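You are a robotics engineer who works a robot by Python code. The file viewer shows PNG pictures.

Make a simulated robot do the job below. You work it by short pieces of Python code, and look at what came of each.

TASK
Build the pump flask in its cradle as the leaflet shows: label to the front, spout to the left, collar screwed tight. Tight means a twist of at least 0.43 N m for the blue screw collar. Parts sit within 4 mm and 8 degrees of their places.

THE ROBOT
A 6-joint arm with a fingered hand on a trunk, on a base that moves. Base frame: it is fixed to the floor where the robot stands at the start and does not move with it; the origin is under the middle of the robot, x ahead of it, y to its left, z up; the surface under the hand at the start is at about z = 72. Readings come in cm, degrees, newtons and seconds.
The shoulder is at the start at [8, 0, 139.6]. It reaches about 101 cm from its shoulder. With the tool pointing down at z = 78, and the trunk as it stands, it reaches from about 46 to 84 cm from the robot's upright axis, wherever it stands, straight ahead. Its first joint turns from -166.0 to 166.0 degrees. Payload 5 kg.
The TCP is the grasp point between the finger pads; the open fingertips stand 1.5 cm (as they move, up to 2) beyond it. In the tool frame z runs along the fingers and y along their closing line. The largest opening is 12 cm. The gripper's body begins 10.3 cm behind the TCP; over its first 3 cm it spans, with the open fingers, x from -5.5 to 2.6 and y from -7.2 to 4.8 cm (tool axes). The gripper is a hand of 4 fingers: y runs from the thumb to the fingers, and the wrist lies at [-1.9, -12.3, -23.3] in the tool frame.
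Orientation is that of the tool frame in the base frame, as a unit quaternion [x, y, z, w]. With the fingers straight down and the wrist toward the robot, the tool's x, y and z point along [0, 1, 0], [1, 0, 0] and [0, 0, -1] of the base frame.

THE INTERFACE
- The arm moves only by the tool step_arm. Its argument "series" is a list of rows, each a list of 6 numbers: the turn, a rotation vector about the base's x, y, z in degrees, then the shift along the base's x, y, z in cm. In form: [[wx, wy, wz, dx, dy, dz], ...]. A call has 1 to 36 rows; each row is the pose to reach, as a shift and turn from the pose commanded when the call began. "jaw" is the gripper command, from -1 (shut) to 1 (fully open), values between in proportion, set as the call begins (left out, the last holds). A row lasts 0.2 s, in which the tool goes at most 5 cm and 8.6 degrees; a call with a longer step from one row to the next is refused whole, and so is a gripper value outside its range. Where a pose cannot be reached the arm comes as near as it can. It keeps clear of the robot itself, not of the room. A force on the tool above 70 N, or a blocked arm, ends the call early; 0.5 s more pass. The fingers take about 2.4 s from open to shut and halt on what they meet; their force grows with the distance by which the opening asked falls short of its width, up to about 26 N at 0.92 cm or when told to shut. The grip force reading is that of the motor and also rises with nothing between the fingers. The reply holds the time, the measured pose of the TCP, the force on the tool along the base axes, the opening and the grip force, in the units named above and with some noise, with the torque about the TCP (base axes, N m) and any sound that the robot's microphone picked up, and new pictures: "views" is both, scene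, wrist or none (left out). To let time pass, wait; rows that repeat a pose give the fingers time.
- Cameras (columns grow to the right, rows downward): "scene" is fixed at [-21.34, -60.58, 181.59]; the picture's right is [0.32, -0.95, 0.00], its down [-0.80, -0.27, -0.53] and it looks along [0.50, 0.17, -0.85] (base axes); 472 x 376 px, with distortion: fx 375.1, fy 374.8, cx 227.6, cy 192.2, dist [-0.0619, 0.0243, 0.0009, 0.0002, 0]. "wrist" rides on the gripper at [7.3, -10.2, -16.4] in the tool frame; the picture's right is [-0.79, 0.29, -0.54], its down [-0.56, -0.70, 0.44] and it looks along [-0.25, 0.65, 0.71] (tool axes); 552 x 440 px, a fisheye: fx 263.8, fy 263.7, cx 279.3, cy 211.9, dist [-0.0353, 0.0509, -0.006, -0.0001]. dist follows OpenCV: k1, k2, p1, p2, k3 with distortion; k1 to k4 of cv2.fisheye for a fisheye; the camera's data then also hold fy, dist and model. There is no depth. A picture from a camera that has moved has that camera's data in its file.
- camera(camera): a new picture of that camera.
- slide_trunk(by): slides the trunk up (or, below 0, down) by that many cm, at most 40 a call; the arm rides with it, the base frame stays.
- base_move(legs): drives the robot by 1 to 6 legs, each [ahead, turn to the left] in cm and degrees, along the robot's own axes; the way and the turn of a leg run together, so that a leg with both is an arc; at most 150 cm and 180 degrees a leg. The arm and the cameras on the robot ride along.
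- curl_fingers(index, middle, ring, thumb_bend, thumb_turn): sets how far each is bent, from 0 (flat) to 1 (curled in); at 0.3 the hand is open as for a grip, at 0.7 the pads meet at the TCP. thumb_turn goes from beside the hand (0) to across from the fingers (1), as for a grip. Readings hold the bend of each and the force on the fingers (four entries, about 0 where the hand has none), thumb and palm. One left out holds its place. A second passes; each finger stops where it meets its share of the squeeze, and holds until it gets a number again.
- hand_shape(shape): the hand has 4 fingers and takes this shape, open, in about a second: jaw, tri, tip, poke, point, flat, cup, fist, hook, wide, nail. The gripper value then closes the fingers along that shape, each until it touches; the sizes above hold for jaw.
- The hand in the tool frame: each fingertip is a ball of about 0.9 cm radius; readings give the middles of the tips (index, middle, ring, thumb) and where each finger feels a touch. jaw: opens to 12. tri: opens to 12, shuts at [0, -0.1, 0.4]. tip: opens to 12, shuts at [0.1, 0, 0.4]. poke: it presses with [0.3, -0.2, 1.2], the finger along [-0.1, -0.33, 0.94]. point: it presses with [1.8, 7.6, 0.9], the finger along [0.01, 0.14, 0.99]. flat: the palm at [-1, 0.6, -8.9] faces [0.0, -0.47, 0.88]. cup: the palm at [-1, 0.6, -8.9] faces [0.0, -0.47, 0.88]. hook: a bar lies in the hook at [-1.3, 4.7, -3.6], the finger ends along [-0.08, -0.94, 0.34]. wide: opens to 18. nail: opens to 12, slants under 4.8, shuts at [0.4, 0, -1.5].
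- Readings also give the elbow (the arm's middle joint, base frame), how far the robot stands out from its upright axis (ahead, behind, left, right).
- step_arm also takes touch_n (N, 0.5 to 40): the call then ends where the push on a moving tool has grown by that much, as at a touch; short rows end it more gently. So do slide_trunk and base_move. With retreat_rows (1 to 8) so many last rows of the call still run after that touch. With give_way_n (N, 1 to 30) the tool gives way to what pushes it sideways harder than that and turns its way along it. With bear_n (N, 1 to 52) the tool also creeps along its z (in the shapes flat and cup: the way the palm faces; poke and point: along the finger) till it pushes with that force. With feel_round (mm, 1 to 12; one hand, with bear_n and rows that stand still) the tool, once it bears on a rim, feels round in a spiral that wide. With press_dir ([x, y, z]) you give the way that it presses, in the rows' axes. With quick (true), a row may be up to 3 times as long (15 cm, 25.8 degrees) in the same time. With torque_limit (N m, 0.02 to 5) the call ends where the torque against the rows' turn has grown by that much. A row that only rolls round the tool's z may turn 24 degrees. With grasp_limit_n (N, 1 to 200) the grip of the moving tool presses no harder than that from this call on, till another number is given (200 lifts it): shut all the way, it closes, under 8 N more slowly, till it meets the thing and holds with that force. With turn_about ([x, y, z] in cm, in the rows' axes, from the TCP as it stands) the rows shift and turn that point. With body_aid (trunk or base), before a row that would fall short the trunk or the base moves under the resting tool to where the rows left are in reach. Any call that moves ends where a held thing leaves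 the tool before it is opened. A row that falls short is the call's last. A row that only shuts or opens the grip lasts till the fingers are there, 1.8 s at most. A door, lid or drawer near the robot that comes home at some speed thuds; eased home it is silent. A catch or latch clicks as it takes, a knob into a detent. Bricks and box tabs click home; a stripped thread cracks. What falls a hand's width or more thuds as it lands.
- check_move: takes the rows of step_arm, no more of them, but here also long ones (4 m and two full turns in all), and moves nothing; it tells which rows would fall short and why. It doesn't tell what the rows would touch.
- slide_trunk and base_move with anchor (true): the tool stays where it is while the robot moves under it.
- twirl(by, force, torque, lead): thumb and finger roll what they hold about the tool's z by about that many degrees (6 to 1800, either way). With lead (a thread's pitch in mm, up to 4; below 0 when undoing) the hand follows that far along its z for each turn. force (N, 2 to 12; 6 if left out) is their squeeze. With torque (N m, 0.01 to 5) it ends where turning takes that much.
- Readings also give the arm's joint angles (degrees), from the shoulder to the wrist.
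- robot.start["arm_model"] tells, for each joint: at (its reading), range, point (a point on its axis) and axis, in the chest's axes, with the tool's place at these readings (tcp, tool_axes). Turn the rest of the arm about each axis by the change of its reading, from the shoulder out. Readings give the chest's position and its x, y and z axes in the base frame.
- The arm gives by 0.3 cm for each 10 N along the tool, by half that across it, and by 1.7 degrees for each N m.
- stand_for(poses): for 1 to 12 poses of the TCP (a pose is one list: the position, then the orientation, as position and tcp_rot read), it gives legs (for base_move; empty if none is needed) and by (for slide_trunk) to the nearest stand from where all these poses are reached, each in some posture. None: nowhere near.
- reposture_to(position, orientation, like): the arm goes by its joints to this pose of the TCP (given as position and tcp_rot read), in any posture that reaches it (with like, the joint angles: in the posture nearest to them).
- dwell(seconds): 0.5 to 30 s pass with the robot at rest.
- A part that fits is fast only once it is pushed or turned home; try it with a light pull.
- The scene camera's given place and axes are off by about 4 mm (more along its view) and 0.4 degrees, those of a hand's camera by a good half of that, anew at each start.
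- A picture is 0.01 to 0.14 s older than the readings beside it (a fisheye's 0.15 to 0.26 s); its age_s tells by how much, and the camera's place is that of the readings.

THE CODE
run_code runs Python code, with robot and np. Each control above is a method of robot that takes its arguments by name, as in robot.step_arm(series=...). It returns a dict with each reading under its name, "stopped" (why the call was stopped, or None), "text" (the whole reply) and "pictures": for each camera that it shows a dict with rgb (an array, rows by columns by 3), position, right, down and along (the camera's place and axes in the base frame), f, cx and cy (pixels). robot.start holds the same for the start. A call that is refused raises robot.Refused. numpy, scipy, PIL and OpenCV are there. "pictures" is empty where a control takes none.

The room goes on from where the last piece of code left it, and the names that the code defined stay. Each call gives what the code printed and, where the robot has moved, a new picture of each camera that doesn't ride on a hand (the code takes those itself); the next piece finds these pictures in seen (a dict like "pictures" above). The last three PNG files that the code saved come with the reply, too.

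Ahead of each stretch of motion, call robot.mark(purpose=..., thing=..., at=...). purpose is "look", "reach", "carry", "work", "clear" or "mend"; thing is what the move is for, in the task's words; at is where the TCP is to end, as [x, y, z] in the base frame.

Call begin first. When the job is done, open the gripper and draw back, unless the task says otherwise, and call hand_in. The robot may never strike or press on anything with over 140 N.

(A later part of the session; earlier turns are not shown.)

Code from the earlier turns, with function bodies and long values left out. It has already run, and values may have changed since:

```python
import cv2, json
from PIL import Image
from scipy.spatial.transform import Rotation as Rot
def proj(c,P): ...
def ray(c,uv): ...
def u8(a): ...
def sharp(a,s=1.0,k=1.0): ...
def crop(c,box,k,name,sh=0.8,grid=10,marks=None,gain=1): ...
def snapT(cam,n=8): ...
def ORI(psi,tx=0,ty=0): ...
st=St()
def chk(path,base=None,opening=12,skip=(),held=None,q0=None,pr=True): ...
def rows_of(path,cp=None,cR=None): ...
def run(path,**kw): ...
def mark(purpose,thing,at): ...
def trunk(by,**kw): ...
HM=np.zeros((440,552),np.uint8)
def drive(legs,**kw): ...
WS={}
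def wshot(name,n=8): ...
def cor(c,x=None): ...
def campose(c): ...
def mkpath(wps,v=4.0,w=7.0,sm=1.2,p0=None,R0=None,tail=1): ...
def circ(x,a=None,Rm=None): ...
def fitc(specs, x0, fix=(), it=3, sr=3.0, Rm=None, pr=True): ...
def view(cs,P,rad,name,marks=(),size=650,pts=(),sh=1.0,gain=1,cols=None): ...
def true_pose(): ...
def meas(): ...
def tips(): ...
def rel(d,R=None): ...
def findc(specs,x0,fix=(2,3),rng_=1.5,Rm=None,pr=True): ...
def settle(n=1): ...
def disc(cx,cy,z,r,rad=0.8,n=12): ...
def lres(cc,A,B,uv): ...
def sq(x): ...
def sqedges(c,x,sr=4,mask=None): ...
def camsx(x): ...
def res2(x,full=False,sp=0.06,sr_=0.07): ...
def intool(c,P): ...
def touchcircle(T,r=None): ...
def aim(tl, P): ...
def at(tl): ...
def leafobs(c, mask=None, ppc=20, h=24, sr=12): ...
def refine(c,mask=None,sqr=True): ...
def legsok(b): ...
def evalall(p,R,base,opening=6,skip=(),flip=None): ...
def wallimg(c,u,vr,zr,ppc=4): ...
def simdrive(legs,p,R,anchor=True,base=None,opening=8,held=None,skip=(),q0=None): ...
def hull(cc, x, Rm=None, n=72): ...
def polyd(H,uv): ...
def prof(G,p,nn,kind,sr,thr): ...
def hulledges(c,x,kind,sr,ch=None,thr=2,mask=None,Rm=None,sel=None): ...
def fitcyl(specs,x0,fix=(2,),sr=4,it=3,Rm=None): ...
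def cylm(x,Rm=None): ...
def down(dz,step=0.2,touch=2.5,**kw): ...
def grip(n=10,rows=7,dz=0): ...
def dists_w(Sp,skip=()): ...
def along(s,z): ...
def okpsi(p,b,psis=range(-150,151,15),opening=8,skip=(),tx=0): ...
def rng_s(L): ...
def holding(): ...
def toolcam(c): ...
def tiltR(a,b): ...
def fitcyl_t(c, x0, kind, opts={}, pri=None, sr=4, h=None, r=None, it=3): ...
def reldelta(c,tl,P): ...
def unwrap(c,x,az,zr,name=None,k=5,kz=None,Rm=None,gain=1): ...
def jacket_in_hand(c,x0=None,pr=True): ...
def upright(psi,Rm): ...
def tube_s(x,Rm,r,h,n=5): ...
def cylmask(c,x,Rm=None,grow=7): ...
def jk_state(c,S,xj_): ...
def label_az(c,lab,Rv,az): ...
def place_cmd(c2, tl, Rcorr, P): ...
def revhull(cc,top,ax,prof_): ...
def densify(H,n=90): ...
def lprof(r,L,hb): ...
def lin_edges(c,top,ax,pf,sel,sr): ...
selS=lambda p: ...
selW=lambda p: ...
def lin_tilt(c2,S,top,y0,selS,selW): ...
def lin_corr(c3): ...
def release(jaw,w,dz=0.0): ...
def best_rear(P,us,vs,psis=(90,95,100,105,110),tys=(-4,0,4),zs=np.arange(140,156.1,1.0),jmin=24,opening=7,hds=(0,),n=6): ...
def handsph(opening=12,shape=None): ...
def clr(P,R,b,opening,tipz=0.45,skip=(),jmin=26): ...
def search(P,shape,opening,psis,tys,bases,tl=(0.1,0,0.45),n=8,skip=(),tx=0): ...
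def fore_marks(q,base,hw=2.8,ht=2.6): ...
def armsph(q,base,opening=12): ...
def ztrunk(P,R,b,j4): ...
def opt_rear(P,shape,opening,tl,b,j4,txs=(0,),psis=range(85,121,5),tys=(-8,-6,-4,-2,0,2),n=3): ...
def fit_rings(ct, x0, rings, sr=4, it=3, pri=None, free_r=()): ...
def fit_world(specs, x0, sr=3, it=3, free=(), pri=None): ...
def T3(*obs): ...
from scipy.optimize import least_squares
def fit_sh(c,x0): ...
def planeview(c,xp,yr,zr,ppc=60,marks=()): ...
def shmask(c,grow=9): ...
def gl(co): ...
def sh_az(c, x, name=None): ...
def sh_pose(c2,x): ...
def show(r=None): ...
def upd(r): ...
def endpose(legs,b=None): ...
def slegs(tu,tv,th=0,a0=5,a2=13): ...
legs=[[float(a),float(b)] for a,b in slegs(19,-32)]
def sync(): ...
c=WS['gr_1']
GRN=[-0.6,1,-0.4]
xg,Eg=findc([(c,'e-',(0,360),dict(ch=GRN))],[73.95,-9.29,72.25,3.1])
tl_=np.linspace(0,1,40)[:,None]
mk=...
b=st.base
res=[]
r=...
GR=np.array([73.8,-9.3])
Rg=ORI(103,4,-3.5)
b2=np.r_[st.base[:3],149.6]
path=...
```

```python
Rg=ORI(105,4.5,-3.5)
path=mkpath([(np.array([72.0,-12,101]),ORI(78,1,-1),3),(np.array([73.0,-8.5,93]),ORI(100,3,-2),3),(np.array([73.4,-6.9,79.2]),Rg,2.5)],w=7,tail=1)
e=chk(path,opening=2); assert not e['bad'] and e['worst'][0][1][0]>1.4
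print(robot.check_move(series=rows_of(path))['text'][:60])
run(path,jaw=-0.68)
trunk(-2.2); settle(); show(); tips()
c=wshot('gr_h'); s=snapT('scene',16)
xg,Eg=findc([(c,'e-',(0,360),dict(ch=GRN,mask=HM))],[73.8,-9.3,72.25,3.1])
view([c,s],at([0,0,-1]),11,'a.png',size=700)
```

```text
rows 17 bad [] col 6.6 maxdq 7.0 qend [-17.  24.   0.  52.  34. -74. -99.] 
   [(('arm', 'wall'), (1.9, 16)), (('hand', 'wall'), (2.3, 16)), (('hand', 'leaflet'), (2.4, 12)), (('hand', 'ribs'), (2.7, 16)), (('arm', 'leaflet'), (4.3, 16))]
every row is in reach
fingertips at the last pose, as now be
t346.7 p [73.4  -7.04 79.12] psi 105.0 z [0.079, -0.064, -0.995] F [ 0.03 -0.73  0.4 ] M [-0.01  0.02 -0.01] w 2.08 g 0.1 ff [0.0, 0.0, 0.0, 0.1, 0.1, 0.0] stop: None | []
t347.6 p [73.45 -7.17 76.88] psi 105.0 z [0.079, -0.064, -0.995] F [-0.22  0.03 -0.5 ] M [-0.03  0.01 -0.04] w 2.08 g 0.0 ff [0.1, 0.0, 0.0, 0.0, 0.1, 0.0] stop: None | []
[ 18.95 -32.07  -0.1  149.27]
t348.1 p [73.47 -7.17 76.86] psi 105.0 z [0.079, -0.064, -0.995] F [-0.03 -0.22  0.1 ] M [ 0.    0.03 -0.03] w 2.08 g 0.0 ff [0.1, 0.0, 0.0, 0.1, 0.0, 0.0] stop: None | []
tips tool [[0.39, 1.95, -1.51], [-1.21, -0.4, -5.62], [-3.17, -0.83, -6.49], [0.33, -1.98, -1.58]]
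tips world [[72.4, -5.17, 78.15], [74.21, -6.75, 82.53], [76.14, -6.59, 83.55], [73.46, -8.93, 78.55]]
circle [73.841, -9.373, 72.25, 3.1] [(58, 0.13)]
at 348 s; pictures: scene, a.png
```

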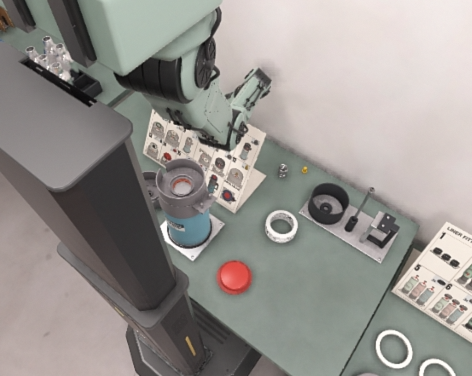

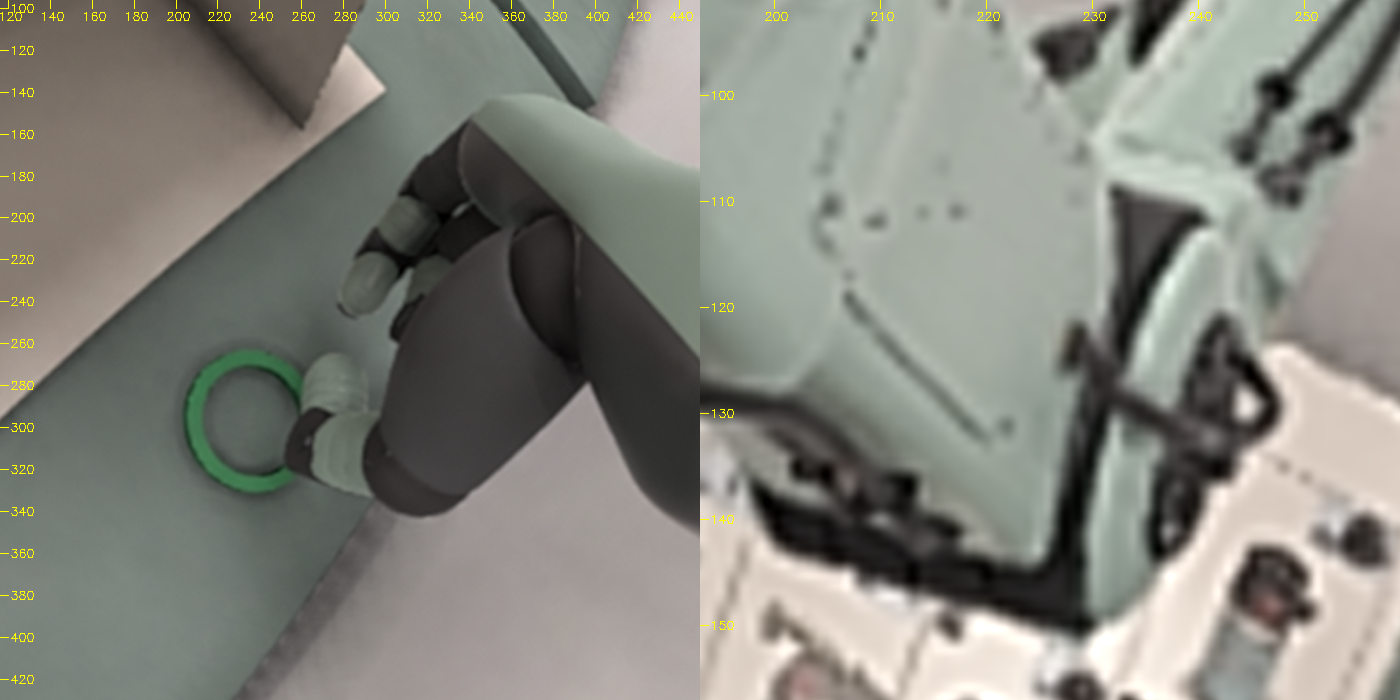

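```python
ct=cor(toolcam(c))
def onx(ct,uv,xp):
    D=ray(ct,np.array(uv,float))[0]; return ct['position']+D*(xp-ct['position'][0])/D[0]
mk=[]
for (xx,yy,zz,rr) in handsph(2.08): 
    pass
H=handsph(2.08); print(H[:16].round(1))
img=crop(ct,(235,150,375,350),6,None,gain=1.5,grid=10)
for xx,yy,zz,rr in np.r_[H[:4],H[12:16]]:
    uv=proj(ct,np.array([xx,yy,zz])); rad=rr/np.linalg.norm(np.array([xx,yy,zz])-ct['position'])*264
    cv2.circle(img,(int((uv[0]-235)*6),int((uv[1]-150)*6)),int(rad*6),(255,0,255),1)
Image.fromarray(img).save('a.png')
for nm,uv,xp in [('thumb IP axis on side',(259,304),1.3),('thumb IP centre',(270,309),0.3),('thumb MP side',(293,316),1.5),('index DIP',(302,216),0.4),('index PIP',(318,190),0.5)]:
    print(nm,onx(ct,uv,xp).round(2))
```

```text
[[ 0.2  1.9 -1.4  1. ]
 [ 0.2  4.7 -2.9  1.2]
 [ 0.3  5.7 -5.3  1.3]
 [ 0.2  3.6 -8.8  1.6]
 [-1.2  3.8 -4.6  1.3]
 [-1.2  1.2 -4.4  1.2]
 [-1.2  3.6 -8.8  1.6]
 [-1.2 -0.5 -6.5  1. ]
 [-3.4  3.8 -4.6  1.3]
 [-3.4  1.2 -4.4  1.2]
 [-3.4  3.6 -8.8  1.6]
 [-3.4 -0.5 -6.5  1. ]
 [ 0.  -1.9 -1.5  1. ]
 [ 0.  -4.6 -3.2  1.3]
 [ 0.  -5.  -5.5  1.6]
 [ 0.  -4.7 -9.   2.2]]
thumb IP axis on side [ 1.3  -4.61 -2.45]
thumb IP centre [ 0.3  -4.4  -2.07]
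thumb MP side [ 1.5  -6.17 -6.96]
index DIP [ 0.4   3.7  -2.34]
index PIP [ 0.5   5.65 -3.88]
at 348 s; pictures: a.png
```

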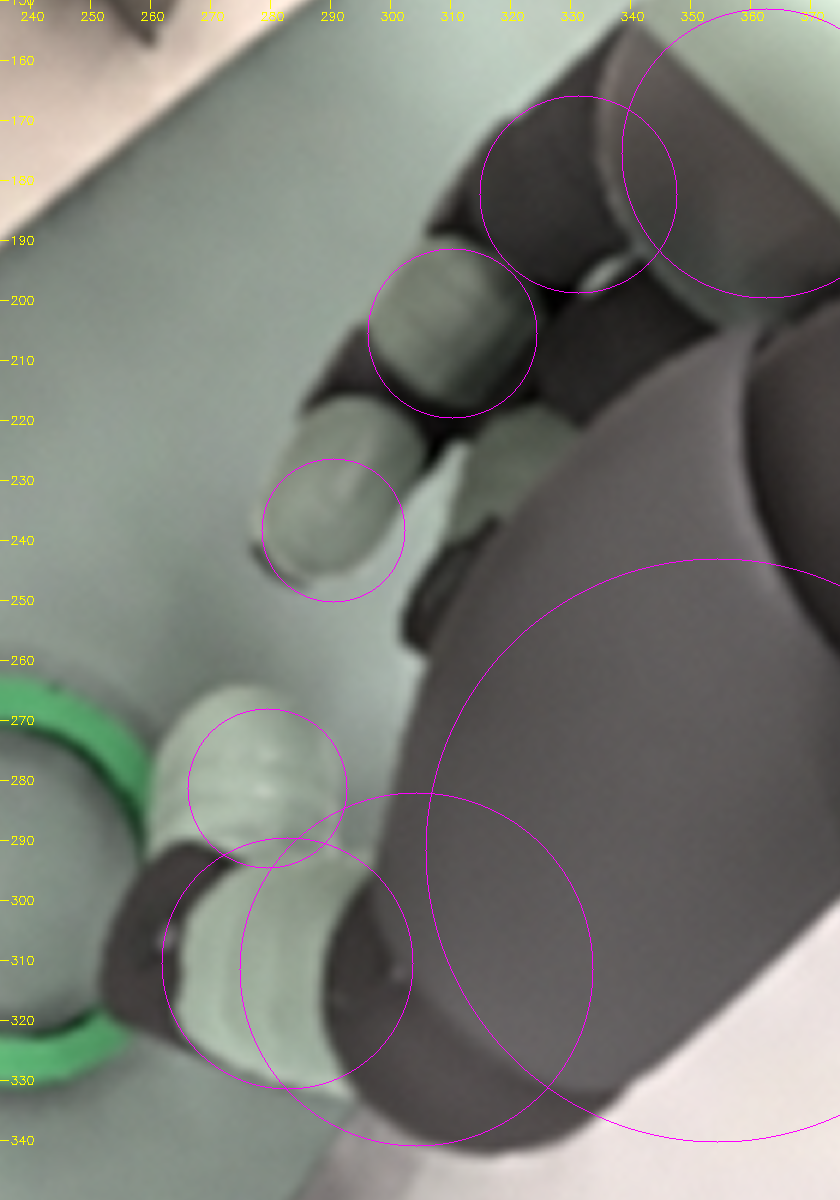

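```python
xg,Eg=fitc([(c,'e-',(0,360),dict(ch=GRN,mask=HM))],[73.84,-9.37,72.25,3.1],fix=(2,))
xi,Ei=fitc([(c,'e+',(0,360),dict(ch=GRN,mask=HM))],[73.84,-9.37,72.25,2.4],fix=(2,))
GR=(xg[:2]+xi[:2])/2; Pp=GR+2.75*np.array([np.cos(np.radians(105)),np.sin(np.radians(105))])
Rg2=ORI(105,3.8,-3.5); Rc=Rg2@st.cR.T
P2,R2=place_cmd(c,[0.36,0,-1.55],Rc,np.r_[Pp,73.75]); print(P2)
path=mkpath([(P2+[0,0,1.5],R2,1.5),(P2,R2,1.0)],sm=0.8,tail=3); e=chk(path+[(P2-[0,0,0.9],R2)],opening=2); print(robot.check_move(series=rows_of(path+[(P2-[0,0,1.0],R2)]))['text'][:80])
run(path); tips()
c=wshot('gr_g')
xg,Eg=fitc([(c,'e-',(0,360),dict(ch=GRN,mask=HM))],np.r_[GR,72.25,3.1],fix=(2,3))
print('ring centre in tool',intool(c,xg).round(2))
view([c],at([0,-1,-1]),6,'a.png',size=800,gain=1.4,marks=[circ(xg)])
```

```text
circle [73.835, -9.377, 72.25, 3.094] [(58, 0.12)]
circle [73.833, -9.367, 72.25, 2.386] [(60, 0.12)]
[73.72 -6.95 72.3 ]
rows 10 bad [] col 7.6 maxdq 9.2 qend [ -17.   35.    0.   20.   40.  -58. -113.] 
   [(('hand', 'table'), (-0.3, 9)), (('arm', 'leaflet'), (1.3, 3)), (('arm', 'wall'), (1.4, 9)), (('hand', 'wall'), (1.9, 9)), (('hand', 'ribs'), (2.0, 9))]
every row is in reach
fingertips at the last pose, as now bent (base frame): [[6
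t350.0 p [73.68 -6.68 72.48] psi 104.8 z [0.076, -0.046, -0.996] F [ 0.31 -0.32  0.2 ] M [-0.02  0.03  0.02] w 2.08 g 0.0 ff [0.1, 0.0, 0.0, 0.0, 0.0, 0.0] stop: None | []
tips tool [[0.39, 1.95, -1.51], [-1.21, -0.4, -5.62], [-3.17, -0.83, -6.49], [0.33, -1.98, -1.58]]
tips world [[72.69, -4.82, 73.78], [74.52, -6.48, 78.12], [76.45, -6.35, 79.14], [73.75, -8.59, 74.1]]
circle [73.905, -9.437, 72.25, 3.1] [(46, 0.19)]
ring centre in tool [ 0.52 -2.73  0.26]
at 350 s; pictures: scene, a.png
```

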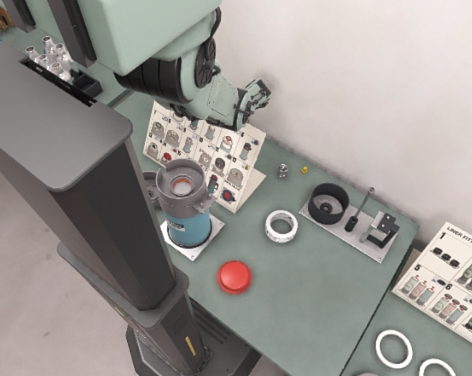

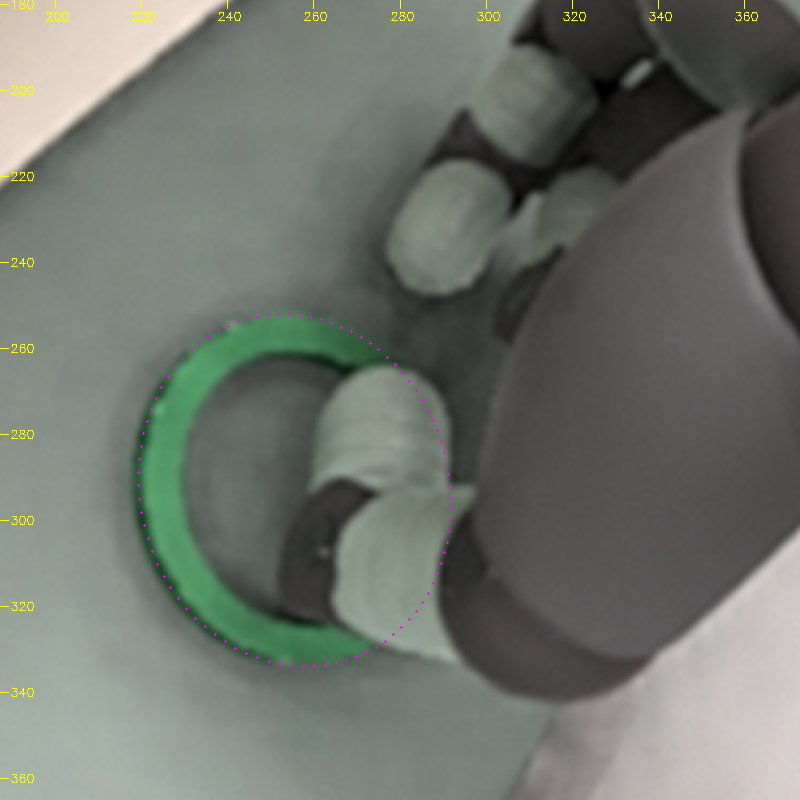

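```python
run([rel([-0.14,-0.06,-0.3]),rel([-0.14,-0.06,-0.55]),rel([-0.14,-0.06,-0.65])])
run([rel([0,0,0])]*4,bear_n=3,press_dir=[0,0,-1]); tips(); print(st.r.get('touch'),st.r.get('mean force'),st.q)
```

```text
t351.0 p [73.61 -6.83 71.62] psi 104.8 z [0.076, -0.046, -0.996] F [-0.25 -0.19 -0.2 ] M [-0.    0.04 -0.01] w 2.08 g 0.0 ff [0.0, 0.0, 0.0, 0.0, 0.0, 0.0] stop: None | []
t352.2 p [73.57 -6.7  71.55] psi 104.8 z [0.075, -0.042, -0.996] F [-1.29  0.74  3.7 ] M [ 0.04  0.08 -0.01] w 2.01 g 0.1 ff [4.0, 0.0, 0.0, 0.1, 0.0, 0.0] stop: None | []
tips tool [[0.39, 1.95, -1.51], [-1.21, -0.4, -5.62], [-3.17, -0.83, -6.49], [0.33, -1.98, -1.58]]
tips world [[72.56, -4.77, 72.93], [74.4, -6.45, 77.26], [76.34, -6.32, 78.27], [73.62, -8.54, 73.24]]
[[0.78, 2.09, -0.63], None, None, None] [-0.05, 0.37, 2.64] [ -16.6   33.5    0.    23.4   39.7  -59.4 -111.1]
at 352 s; pictures: scene
```

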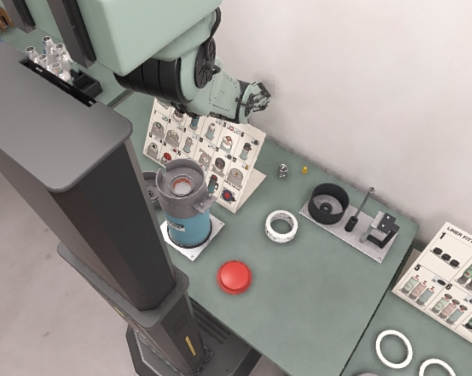

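```python
run([rel([0,0,0])]*7,bear_n=3,press_dir=[0,0,-1],jaw=-1,grasp_limit_n=5); tips(); print(st.r.get('touch'),st.r.get('mean force'))
c=wshot('gr_c')
view([WS['gr_g'],c],at([0,-1,-1]),6,'a.png',gain=1.4)
```

```text
t354.6 p [73.63 -6.75 71.6 ] psi 104.9 z [0.074, -0.045, -0.996] F [-0.66  1.05  2.2 ] M [-0.01  0.02  0.  ] w 0.08 g 4.9 ff [6.7, 0.0, 0.0, 0.0, 4.5, 0.0] stop: None | []
tips tool [[0.54, 0.8, -1.39], [-1.22, -0.29, -6.72], [-3.3, -0.69, -7.69], [0.33, -1.23, -1.67]]
tips world [[72.78, -5.97, 72.89], [74.36, -6.33, 78.38], [76.39, -6.13, 79.49], [73.48, -7.86, 73.31]]
[[0.49, 0.51, -0.72], None, None, [0.31, -0.54, -0.76]] [0.28, 0.83, 2.67]
at 355 s; pictures: scene, a.png
```

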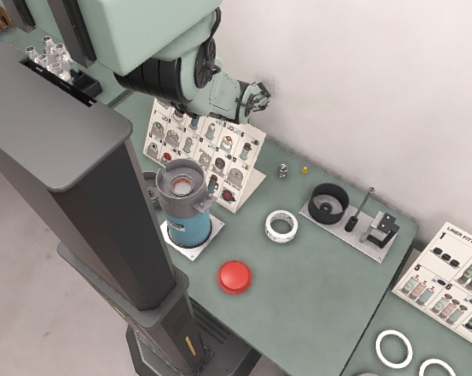

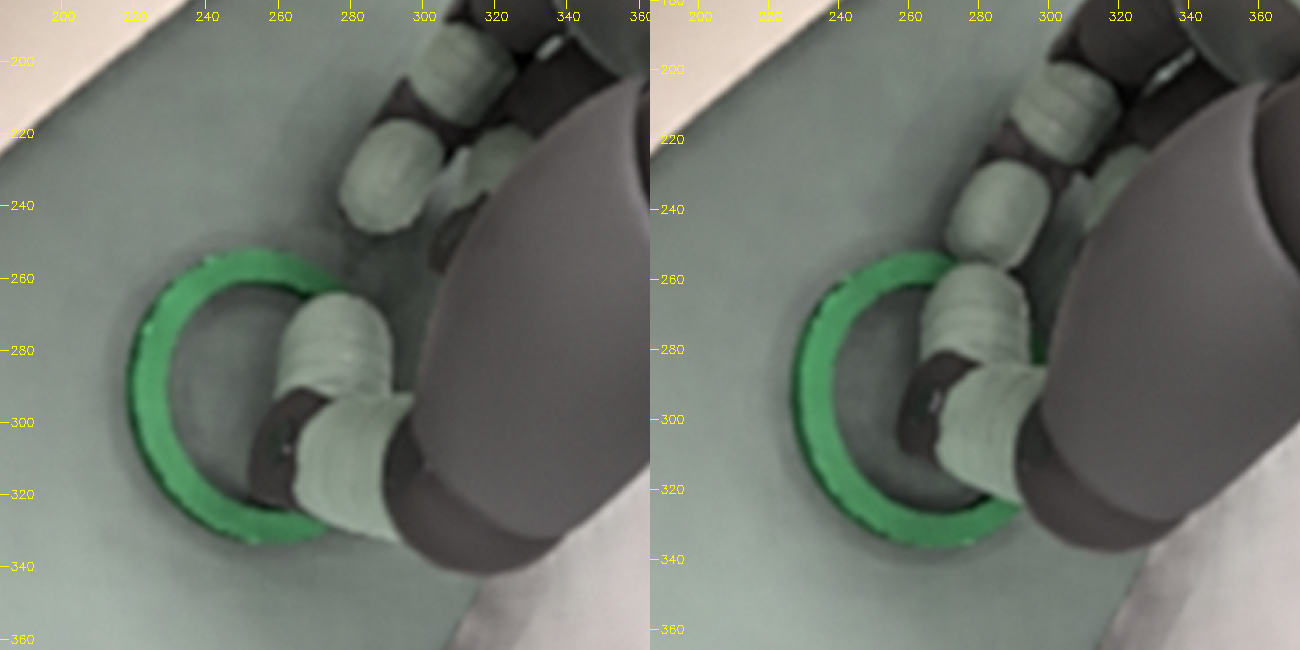

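```python
mark('carry','green O-ring',[34.5,-21.5,99])
run([rel([0,0,z]) for z in (0.3,0.8,1.5,2.3,3.0,3.3,3.3,3.3,3.3)]); holding(); tips(); sync()
c=wshot('gr_l')
view([toolcam(WS['gr_c']),toolcam(c)],np.array([0,-1.5,-1]),6,'a.png',gain=1.4)
```

```text
t356.5 p [73.62 -6.87 74.76] psi 104.9 z [0.078, -0.046, -0.996] F [-0.98  0.42  0.  ] M [ 0.03 -0.01  0.01] w 0.07 g 4.7 ff [4.1, 0.0, 0.0, 0.0, 4.4, 0.1] stop: None | []
touch [[0.33, 0.02, -0.69], None, None, [0.31, -0.56, -0.82]] w 0.07 ff [4.1, 0.0, 0.0, 0.0, 4.4, 0.1]
tips tool [[0.54, 0.8, -1.39], [-1.22, -0.29, -6.72], [-3.3, -0.69, -7.69], [0.33, -1.23, -1.67]]
tips world [[72.78, -6.1, 76.12], [74.34, -6.45, 81.61], [76.37, -6.25, 82.74], [73.48, -7.99, 76.55]]
at 357 s; pictures: scene, a.png
```

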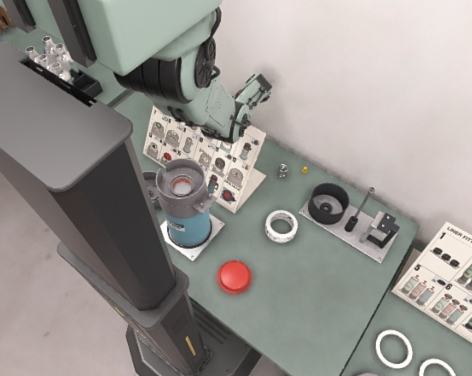

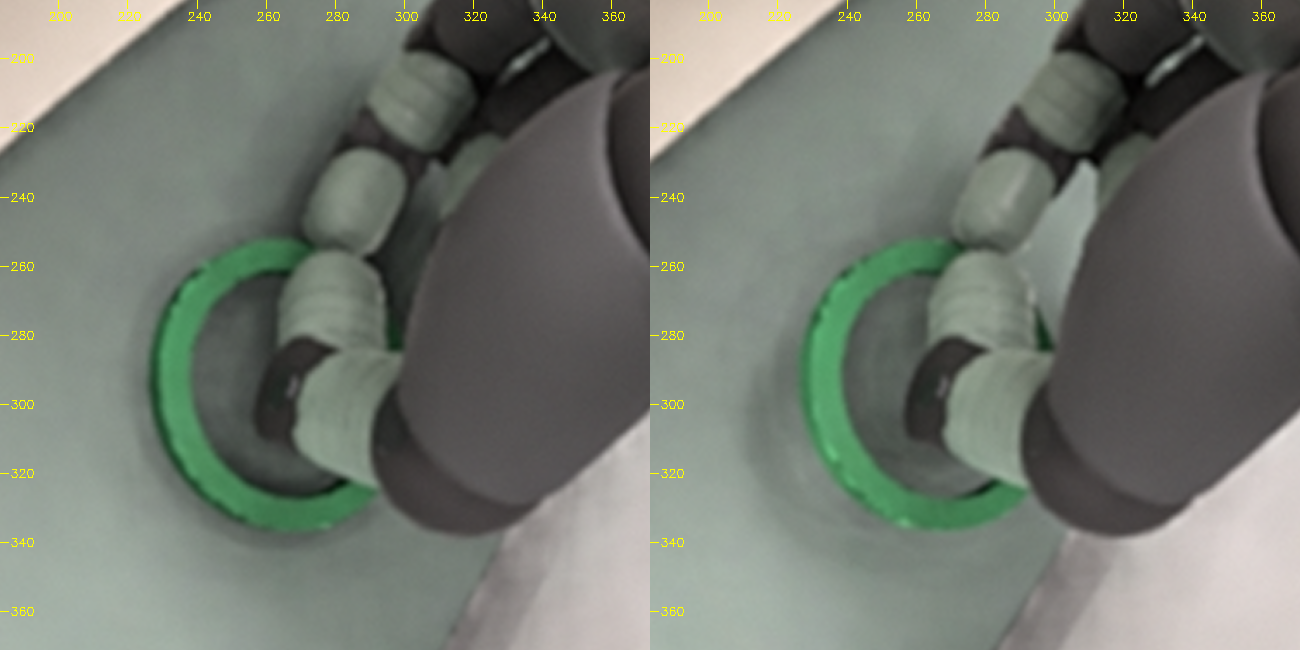

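```python
cl_=WS['gr_c']; p,R=campose(cl_)
xg,Eg=fitc([(cl_,'e-',(0,360),dict(ch=GRN,mask=None))],np.r_[GR,72.25,3.1],fix=(2,3),sr=3) 
GT=intool(cl_,xg); GN=R.T@np.array([0,0,1.]); print('ring centre tool',GT.round(2),'up normal',GN.round(3))
HELD=disc(GT[0],GT[1],GT[2],3.1,0.35)
def ringR(psi,th):
    # tool orientation that tilts the ring by th (far side down) about the horizontal across psi
    R0=ORI(psi); R0=Rot.align_vectors([[0,0,1.]],[R0@GN])[0].as_matrix()@R0
    axh=np.array([np.sin(np.radians(psi)),-np.cos(np.radians(psi)),0])
    return Rot.from_rotvec(axh*np.radians(th)).as_matrix()@R0
for bu in (-13,-16):
  for psi in (0,15,30):
    R=ringR(psi,22); p=np.array([34.55,-21.57,99.0])-R@GT
    print(bu,psi,p.round(1),R[:,2].round(2),evalall(p,R,np.array([bu,-32,0,149.3]),1,skip=('flask',))[:1])
path=mkpath([(np.array([73.3,-7,84]),ORI(104,4,-3),2.5),(np.array([72.8,-8.5,94]),ORI(99,3,-2),3),(np.array([72,-12,103]),ORI(70,0,-1),3),(np.array([71.3,-20.5,107]),ORI(20,-10,-3),3)],w=7,tail=1)
e=chk(path,opening=1,held=HELD)
simdrive([[-34,0]],path[-1][0],path[-1][1],anchor=False,opening=1,held=HELD,q0=e['q']);
```

```text
circle [74.134, -9.33, 72.25, 3.1] [(65, 0.31)]
ring centre tool [ 0.15 -2.85 -0.51] up normal [-0.06 -0.06 -1.  ]
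-13 0 [ 37.4 -21.8  99.4] [ 0.32 -0.06 -0.95] [{'q': array([-23., -17.,   0., 127., -25., -61.,  24.]), 'arm': 20.1, 'ak': 'bracket', 'hand': 4.3, 'hk': 'bracket', 'col': -0.6, 'jm': 20}]
-13 15 [ 37.4 -21.   99.4] [ 0.32  0.02 -0.95] [{'q': array([-13., -17.,   0., 128.,  -2., -55.,  -2.]), 'arm': 18.6, 'ak': 'bracket', 'hand': 4.0, 'hk': 'bracket', 'col': -1.1, 'jm': 19}]
-13 30 [ 37.1 -20.3  99.4] [ 0.31  0.11 -0.95] [{'q': array([ -4., -16.,   0., 127.,  22., -59., -29.]), 'arm': 17.1, 'ak': 'bracket', 'hand': 3.5, 'hk': 'bracket', 'col': 0.3, 'jm': 20}]
-16 0 [ 37.4 -21.8  99.4] [ 0.32 -0.06 -0.95] [{'q': array([-20., -12.,   0., 124., -23., -60.,  22.]), 'arm': 20.1, 'ak': 'bracket', 'hand': 4.3, 'hk': 'bracket', 'col': 2.1, 'jm': 23}]
-16 15 [ 37.4 -21.   99.4] [ 0.32  0.02 -0.95] [{'q': array([-12., -13.,   0., 125.,  -0., -56.,  -4.]), 'arm': 18.6, 'ak': 'bracket', 'hand': 4.0, 'hk': 'bracket', 'col': 2.0, 'jm': 22}]
-16 30 [ 37.1 -20.3  99.4] [ 0.31  0.11 -0.95] [{'q': array([ -3., -11.,   0., 123.,  22., -60., -29.]), 'arm': 17.1, 'ak': 'bracket', 'hand': 3.5, 'hk': 'bracket', 'col': 3.4, 'jm': 24}]
rows 24 bad [] col 5.9 maxdq 6.8 qend [-10.  -3.   0. 134.   5. -84.  -9.] 
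   [(('arm', 'leaflet'), (1.5, 0)), (('arm', 'flask'), (1.6, 18)), (('arm', 'wall'), (1.7, 4)), (('hand', 'wall'), (2.1, 1)), (('hand', 'ribs'), (2.3, 0))]
end [-15.  -32.   -0.1 149.3] tcp [ 37.3 -20.4 107. ] psi 20 bad 0 col 5.9 legs 10.3 mj 0 q [-10.  -3.   0. 134.   5. -84.  -9.] [(('arm', 'flask'), 2.3), (('arm', 'bracket'), 4.4), (('held', 'flask'), 4.7), (('hand', 'flask'), 5.7)]
at 357 s; pictures: none, as the robot has not moved
```

```python
trunk(155.8-st.base[3]); holding()
path=mkpath([(np.array([73.2,-7,86]),ORI(104,4,-3),2.5),(np.array([72.8,-8.5,94]),ORI(99,3,-2),3),(np.array([72,-12,103]),ORI(70,0,-1),3),(np.array([72.3,-20.5,106.5]),ORI(22,-12,-3),3)],w=7,tail=0)
e=chk(path,opening=1,held=HELD); assert not e['bad'] and e['worst'][0][1][0]>1.4
simdrive([[-35,0]],path[-1][0],path[-1][1],anchor=False,opening=1,held=HELD,q0=e['q'])
R=ringR(20,22); p=np.array([34.55,-21.57,99.0])-R@GT; print(evalall(p,R,np.array([-16,-32,0,155.8]),1,skip=('flask',))[:1])
run(path); holding()
drive([[-35,0]]); holding()
c=wshot('gr_p')
Image.fromarray(u8(cv2.resize(sharp(c['rgb'],1,0.8),None,fx=2.2,fy=2.2,interpolation=cv2.INTER_CUBIC))).save('a.png')
```

```text
t357.9 p [73.55 -6.89 81.35] psi 105.0 z [0.076, -0.046, -0.996] F [ 0.7   0.12 -0.4 ] M [-0.01 -0.    0.02] w 0.07 g 5.6 ff [4.1, 0.0, 0.0, 0.0, 4.3, 0.1] stop: None | []
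[ 18.94 -32.04  -0.1  155.77]
touch [[0.3, 0.18, -0.7], None, None, [0.3, -0.62, -0.8]] w 0.07 ff [4.1, 0.0, 0.0, 0.0, 4.3, 0.1]
rows 20 bad [] col 5.5 maxdq 7.2 qend [ -9.  -8.   0. 125.   8. -68. -14.] 
   [(('arm', 'wall'), (1.8, 0)), (('hand', 'wall'), (2.1, 0)), (('hand', 'leaflet'), (2.7, 1)), (('hand', 'ribs'), (3.1, 0)), (('held', 'wall'), (5.2, 0))]
end [-16.1 -32.   -0.1 155.8] tcp [ 37.3 -20.4 106.5] psi 22 bad 0 col 5.5 legs 10.3 mj 0 q [ -9.  -8.   0. 125.   8. -68. -14.] [(('held', 'flask'), 4.0), (('hand', 'flask'), 5.2), (('held', 'leaflet'), 6.5), (('hand', 'wall'), 6.9)]
[{'q': array([ -9., -14.,   0., 115.,   9., -45., -15.]), 'arm': 18.0, 'ak': 'bracket', 'hand': 3.8, 'hk': 'bracket', 'col': 1.3, 'jm': 32}]
t362.4 p [ 72.51 -20.18 106.65] psi 21.9 z [0.208, 0.032, -0.978] F [ 0.38 -0.19  0.1 ] M [-0.02  0.   -0.01] w 0.05 g 5.1 ff [4.2, 0.1, 0.1, 0.1, 4.5, 0.0] stop: None | []
touch [[0.3, 0.1, -0.71], None, None, [0.32, -0.59, -0.77]] w 0.05 ff [4.2, 0.1, 0.1, 0.1, 4.5, 0.0]
t364.9 p [ 38.03 -19.9  106.55] psi 22.5 z [0.207, 0.031, -0.978] F [ 0.19 -0.25 -0.6 ] M [ 0.03  0.07 -0.02] w 0.05 g 5.3 ff [4.2, 0.0, 0.0, 0.0, 4.4, 0.0] stop: None | []
base [-15.24 -32.11   0.3  155.84]
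touch [[0.22, 0.11, -0.69], None, None, [0.24, -0.57, -0.82]] w 0.05 ff [4.2, 0.0, 0.0, 0.0, 4.4, 0.0]
at 365 s; pictures: scene, a.png
```

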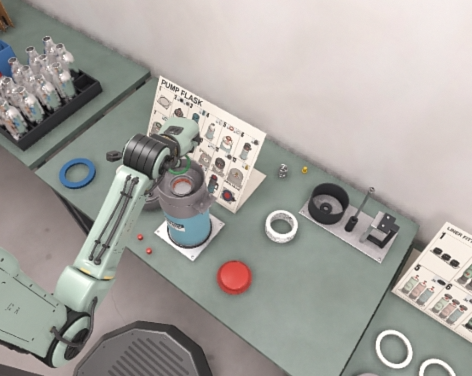

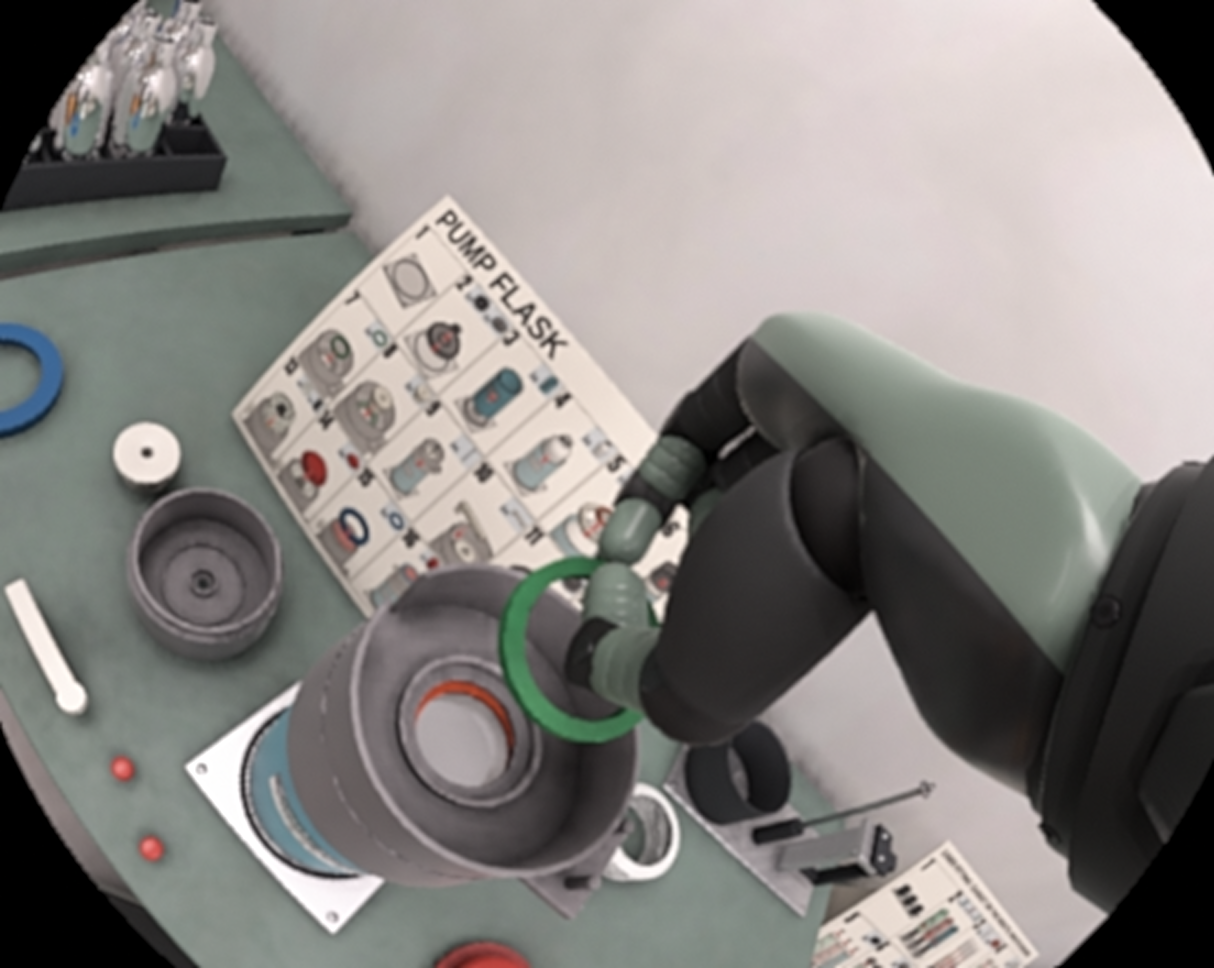

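```python
c=WS['gr_p']; c2=refine(c,mask=cylmask(c,[34.53,-21.56,72,101.5,7.0]))
s=snapT('scene',16)
xh,Eh=fitc([(c2,'e-',(100,260))],[34.55,-21.57,97.56,2.375],fix=(2,3),sr=3)
xq,Eq=fitc([(c2,'l+',(20,330))],[34.55,-21.57,98.08,3.29],fix=(2,),sr=2.5)
xr,Er=fitc([(c2,'l+',(110,290))],[34.55,-21.57,101.48,6.25],fix=(2,),sr=3)
ct=toolcam(c)
def fit_gr(c,x0):
    ct=toolcam(c); op=dict(ch=GRN)
    # x0: centre of the ring's mid plane; z of tool is down
    return fit_rings(ct,x0,[(-0.2,3.1,'e-',(50,80),op),(0.2,3.1,'e-',(-110,10),op),(-0.2,2.39,'e+',(-100,10),op),(0.2,2.39,'e+',(45,65),op)],sr=3,pri=lambda x:[(x[2]-x0[2])/0.3])
ab=least_squares(lambda y:tiltR(*y)[:,2]+GN,[0,0]).x; print(ab)
xa=fit_gr(WS['gr_c'],np.r_[GT,ab])[0]; xb_=fit_gr(WS['gr_l'],np.r_[GT,ab])[0]
x,Rm,C,E=fit_gr(c,np.r_[GT,ab]); p,R=campose(c2)
view([c2],np.array([34.55,-21.57,100]),7.5,'a.png',size=1100,gain=1.2,marks=[circ(xh),circ(xq),circ(xr)]+[cc@R.T+p for cc in C])
```

```text
refine n 70 [0, 9, 30, 17] shift [-0.17  0.03  0.19] rot [ 0.21 -0.07 -0.04] rms 0.58
circle [34.533, -21.543, 97.56, 2.375] [(37, 0.12)]
circle [34.692, -21.569, 98.08, 3.293] [(77, 0.12)]
circle [34.716, -21.56, 101.48, 6.329] [(43, 0.13)]
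[-3.45  3.53]
fit [ 0.   -2.77 -0.52 -8.27 -5.32] [9, 40, 37, 7] [0.28, 0.24, 0.38, 1.53]
fit [ 0.1  -2.79 -0.39 -3.76  3.02] [10, 40, 37, 7] [0.15, 0.13, 0.12, 0.99]
fit [ 0.07 -2.82 -0.48 -3.94 -1.12] [10, 40, 37, 7] [0.25, 0.25, 0.13, 1.88]
at 365 s; pictures: a.png
```

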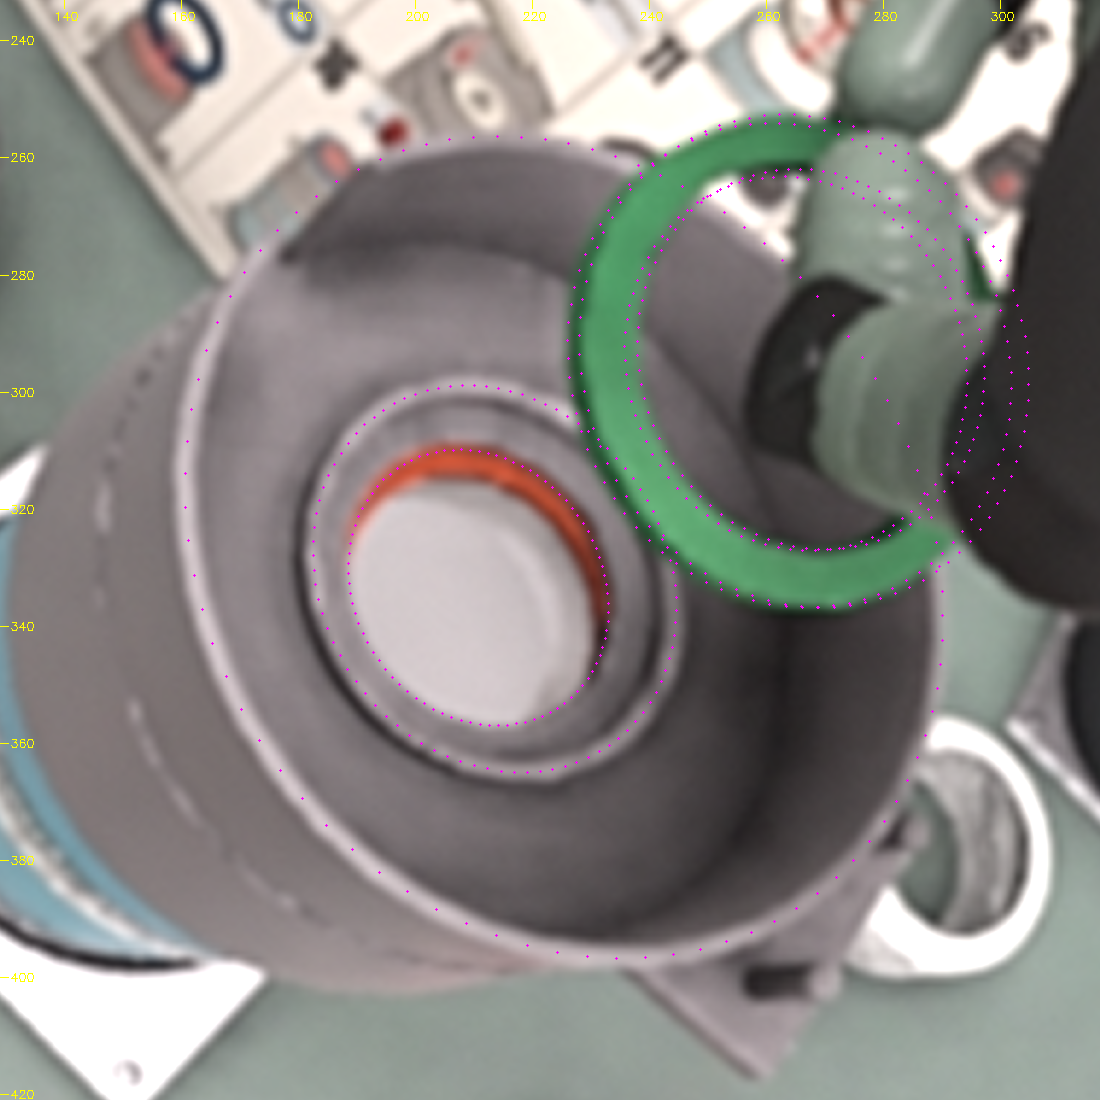

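```python
RC=np.array([34.68,-21.57]); GT=np.array([0.09,-2.82,-0.47]); ps=35; th=19
Rw=ringR(ps,th); ey=np.array([np.cos(np.radians(ps)),np.sin(np.radians(ps)),0])
cen=np.r_[RC,97.56]+ey*(-2.95+3.1*np.cos(np.radians(th))-0.22*np.sin(np.radians(th)))+[0,0,3.1*np.sin(np.radians(th))+0.22*np.cos(np.radians(th))]
print(cen)
P2,R2=place_cmd(c2,GT,Rw@campose(c2)[1].T,cen+[0,0,1.1])
path=mkpath([(P2+[0,0,2.5],R2,1.5),(P2,R2,1.0)],w=4,sm=0.9,tail=3)
e=chk(path+[(P2-[0,0,1.4],R2)],opening=1,skip=('flask',)); print(robot.check_move(series=rows_of(path+[(P2-[0,0,1.4],R2)]))['text'][:200])
```

```text
[ 34.61 -21.62  98.78]
rows 13 bad [] col 3.2 maxdq 6.3 qend [ -2. -11.   0. 113.  28. -56. -39.] 
   [(('hand', 'bracket'), (3.1, 12)), (('arm', 'bracket'), (16.4, 12)), (('hand', 'leaflet'), (20.2, 12)), (('hand', 'head'), (21.9, 12)), (('hand', 'leafbase'), (26.3, 12))]
every row is in reach
fingertips at the last pose, as now bent (base frame): [[29.1, -29.8, 100.3], [27.2, -31.9, 105.2], [27.1, -34.1, 106.0], [27.3, -30.6, 100.0]]
at 365 s; pictures: scene
```

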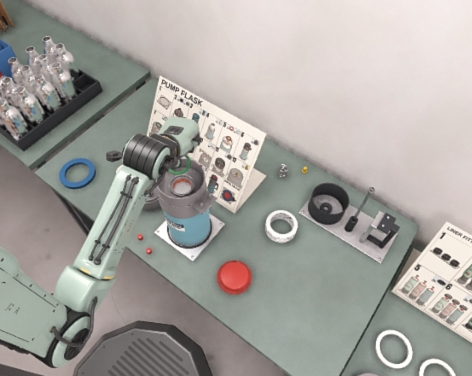

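```python
run(path); holding()
c=wshot('gr_p2'); c2=refine(c,mask=cylmask(c,[34.6,-21.56,72,101.5,7.0])); p,R=campose(c2)
xq,Eq=fitc([(c2,'l+',(100,230),dict(mask=None))],[34.68,-21.57,98.08,3.29],fix=(2,3),sr=2)
xr,Er=fitc([(c2,'l+',(110,270))],[34.68,-21.57,101.48,6.33],fix=(2,3),sr=3)
x,Rm,C,E=fit_gr(c,np.r_[GT,ab])
print('ring centre',(p+R@GT).round(2),'normal',(R@GN).round(3),'target',cen.round(2))
view([c2],np.array([34.55,-21.57,99]),7.5,'a.png',size=1100,gain=1.2,marks=[circ(xq),circ(xr)]+[cc@R.T+p for cc in C[:2]])
```

```text
t367.4 p [ 36.96 -20.11 100.05] psi 34.7 z [0.255, 0.101, -0.962] F [-0.09  0.29 -0.3 ] M [ 0.01  0.03 -0.01] w 0.05 g 5.0 ff [4.2, 0.0, 0.0, 0.0, 4.5, 0.0] stop: None | []
touch [[0.26, 0.1, -0.66], None, None, [0.26, -0.58, -0.78]] w 0.05 ff [4.2, 0.0, 0.0, 0.0, 4.5, 0.0]
refine n 15 [0, 14, 30, 14] shift [ 0.05 -0.03 -0.02] rot [ 0.12 -0.09 -0.04] rms 0.44
circle [34.584, -21.58, 98.08, 3.29] [(32, 0.14)]
circle [34.609, -21.592, 101.48, 6.33] [(40, 0.49)]
fit [ 0.12 -2.79 -0.32 -5.84  3.43] [10, 22, 37, 7] [0.06, 1.11, 0.1, 1.03]
ring centre [ 34.58 -21.69  99.77] normal [-0.27 -0.18  0.94] target [ 34.61 -21.62  98.78]
at 367 s; pictures: scene, a.png
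```

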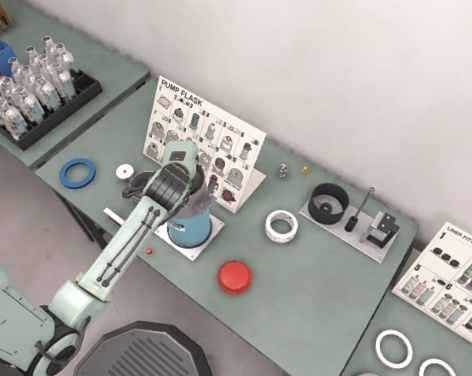

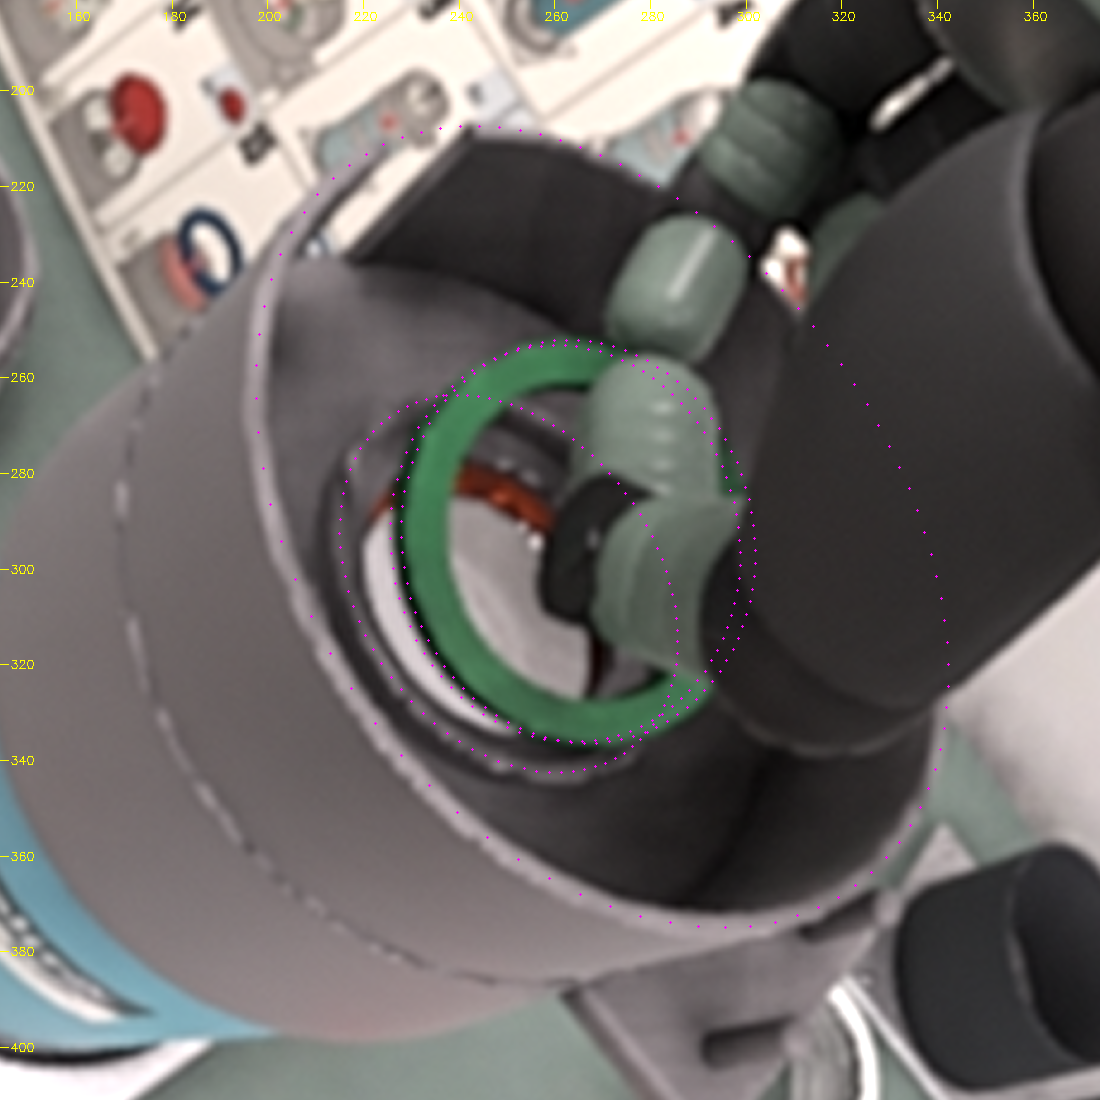

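```python
P=st.cp+[-0.06,0.06,0]
run([(P-[0,0,z],st.cR) for z in (0.25,0.5,0.7,0.85,1.0,1.1,1.1,1.1,1.1)],touch_n=2.5); holding()
c=wshot('gr_p3'); c2=refine(c,mask=cylmask(c,[34.6,-21.56,72,101.5,7.0])); p,R=campose(c2)
xr,Er=fitc([(c2,'l+',(110,270))],[34.6,-21.57,101.48,6.33],fix=(2,3),sr=3)
x,Rm,C,E=fit_gr(c,np.r_[GT,ab])
print('ring centre',(p+R@GT).round(2),'normal',(R@GN).round(3))
view([c2],np.array([34.55,-21.57,99]),7.5,'a.png',size=1100,gain=1.3,marks=[circ([xr[0],xr[1],98.08,3.29])])
```

```text
t369.4 p [ 36.94 -20.11  99.15] psi 34.7 z [0.255, 0.101, -0.962] F [ 0.41 -0.29 -0.3 ] M [ 0.01 -0.02 -0.02] w 0.05 g 5.3 ff [4.4, 0.1, 0.1, 0.1, 4.3, 0.0] stop: None | []
touch [[0.28, 0.1, -0.72], None, None, [0.28, -0.64, -0.78]] w 0.05 ff [4.4, 0.1, 0.1, 0.1, 4.3, 0.0]
refine n 12 [0, 13, 30, 14] shift [-0.   -0.12 -0.05] rot [ 0.14 -0.07 -0.06] rms 0.48
circle [34.722, -21.516, 101.48, 6.33] [(34, 0.48)]
fit [-0.02 -2.68 -0.31 -7.56 -3.97] [9, 26, 37, 7] [0.34, 1.15, 0.2, 1.24]
ring centre [ 34.59 -21.67  98.8 ] normal [-0.27 -0.18  0.95]
at 369 s; pictures: scene, a.png
```

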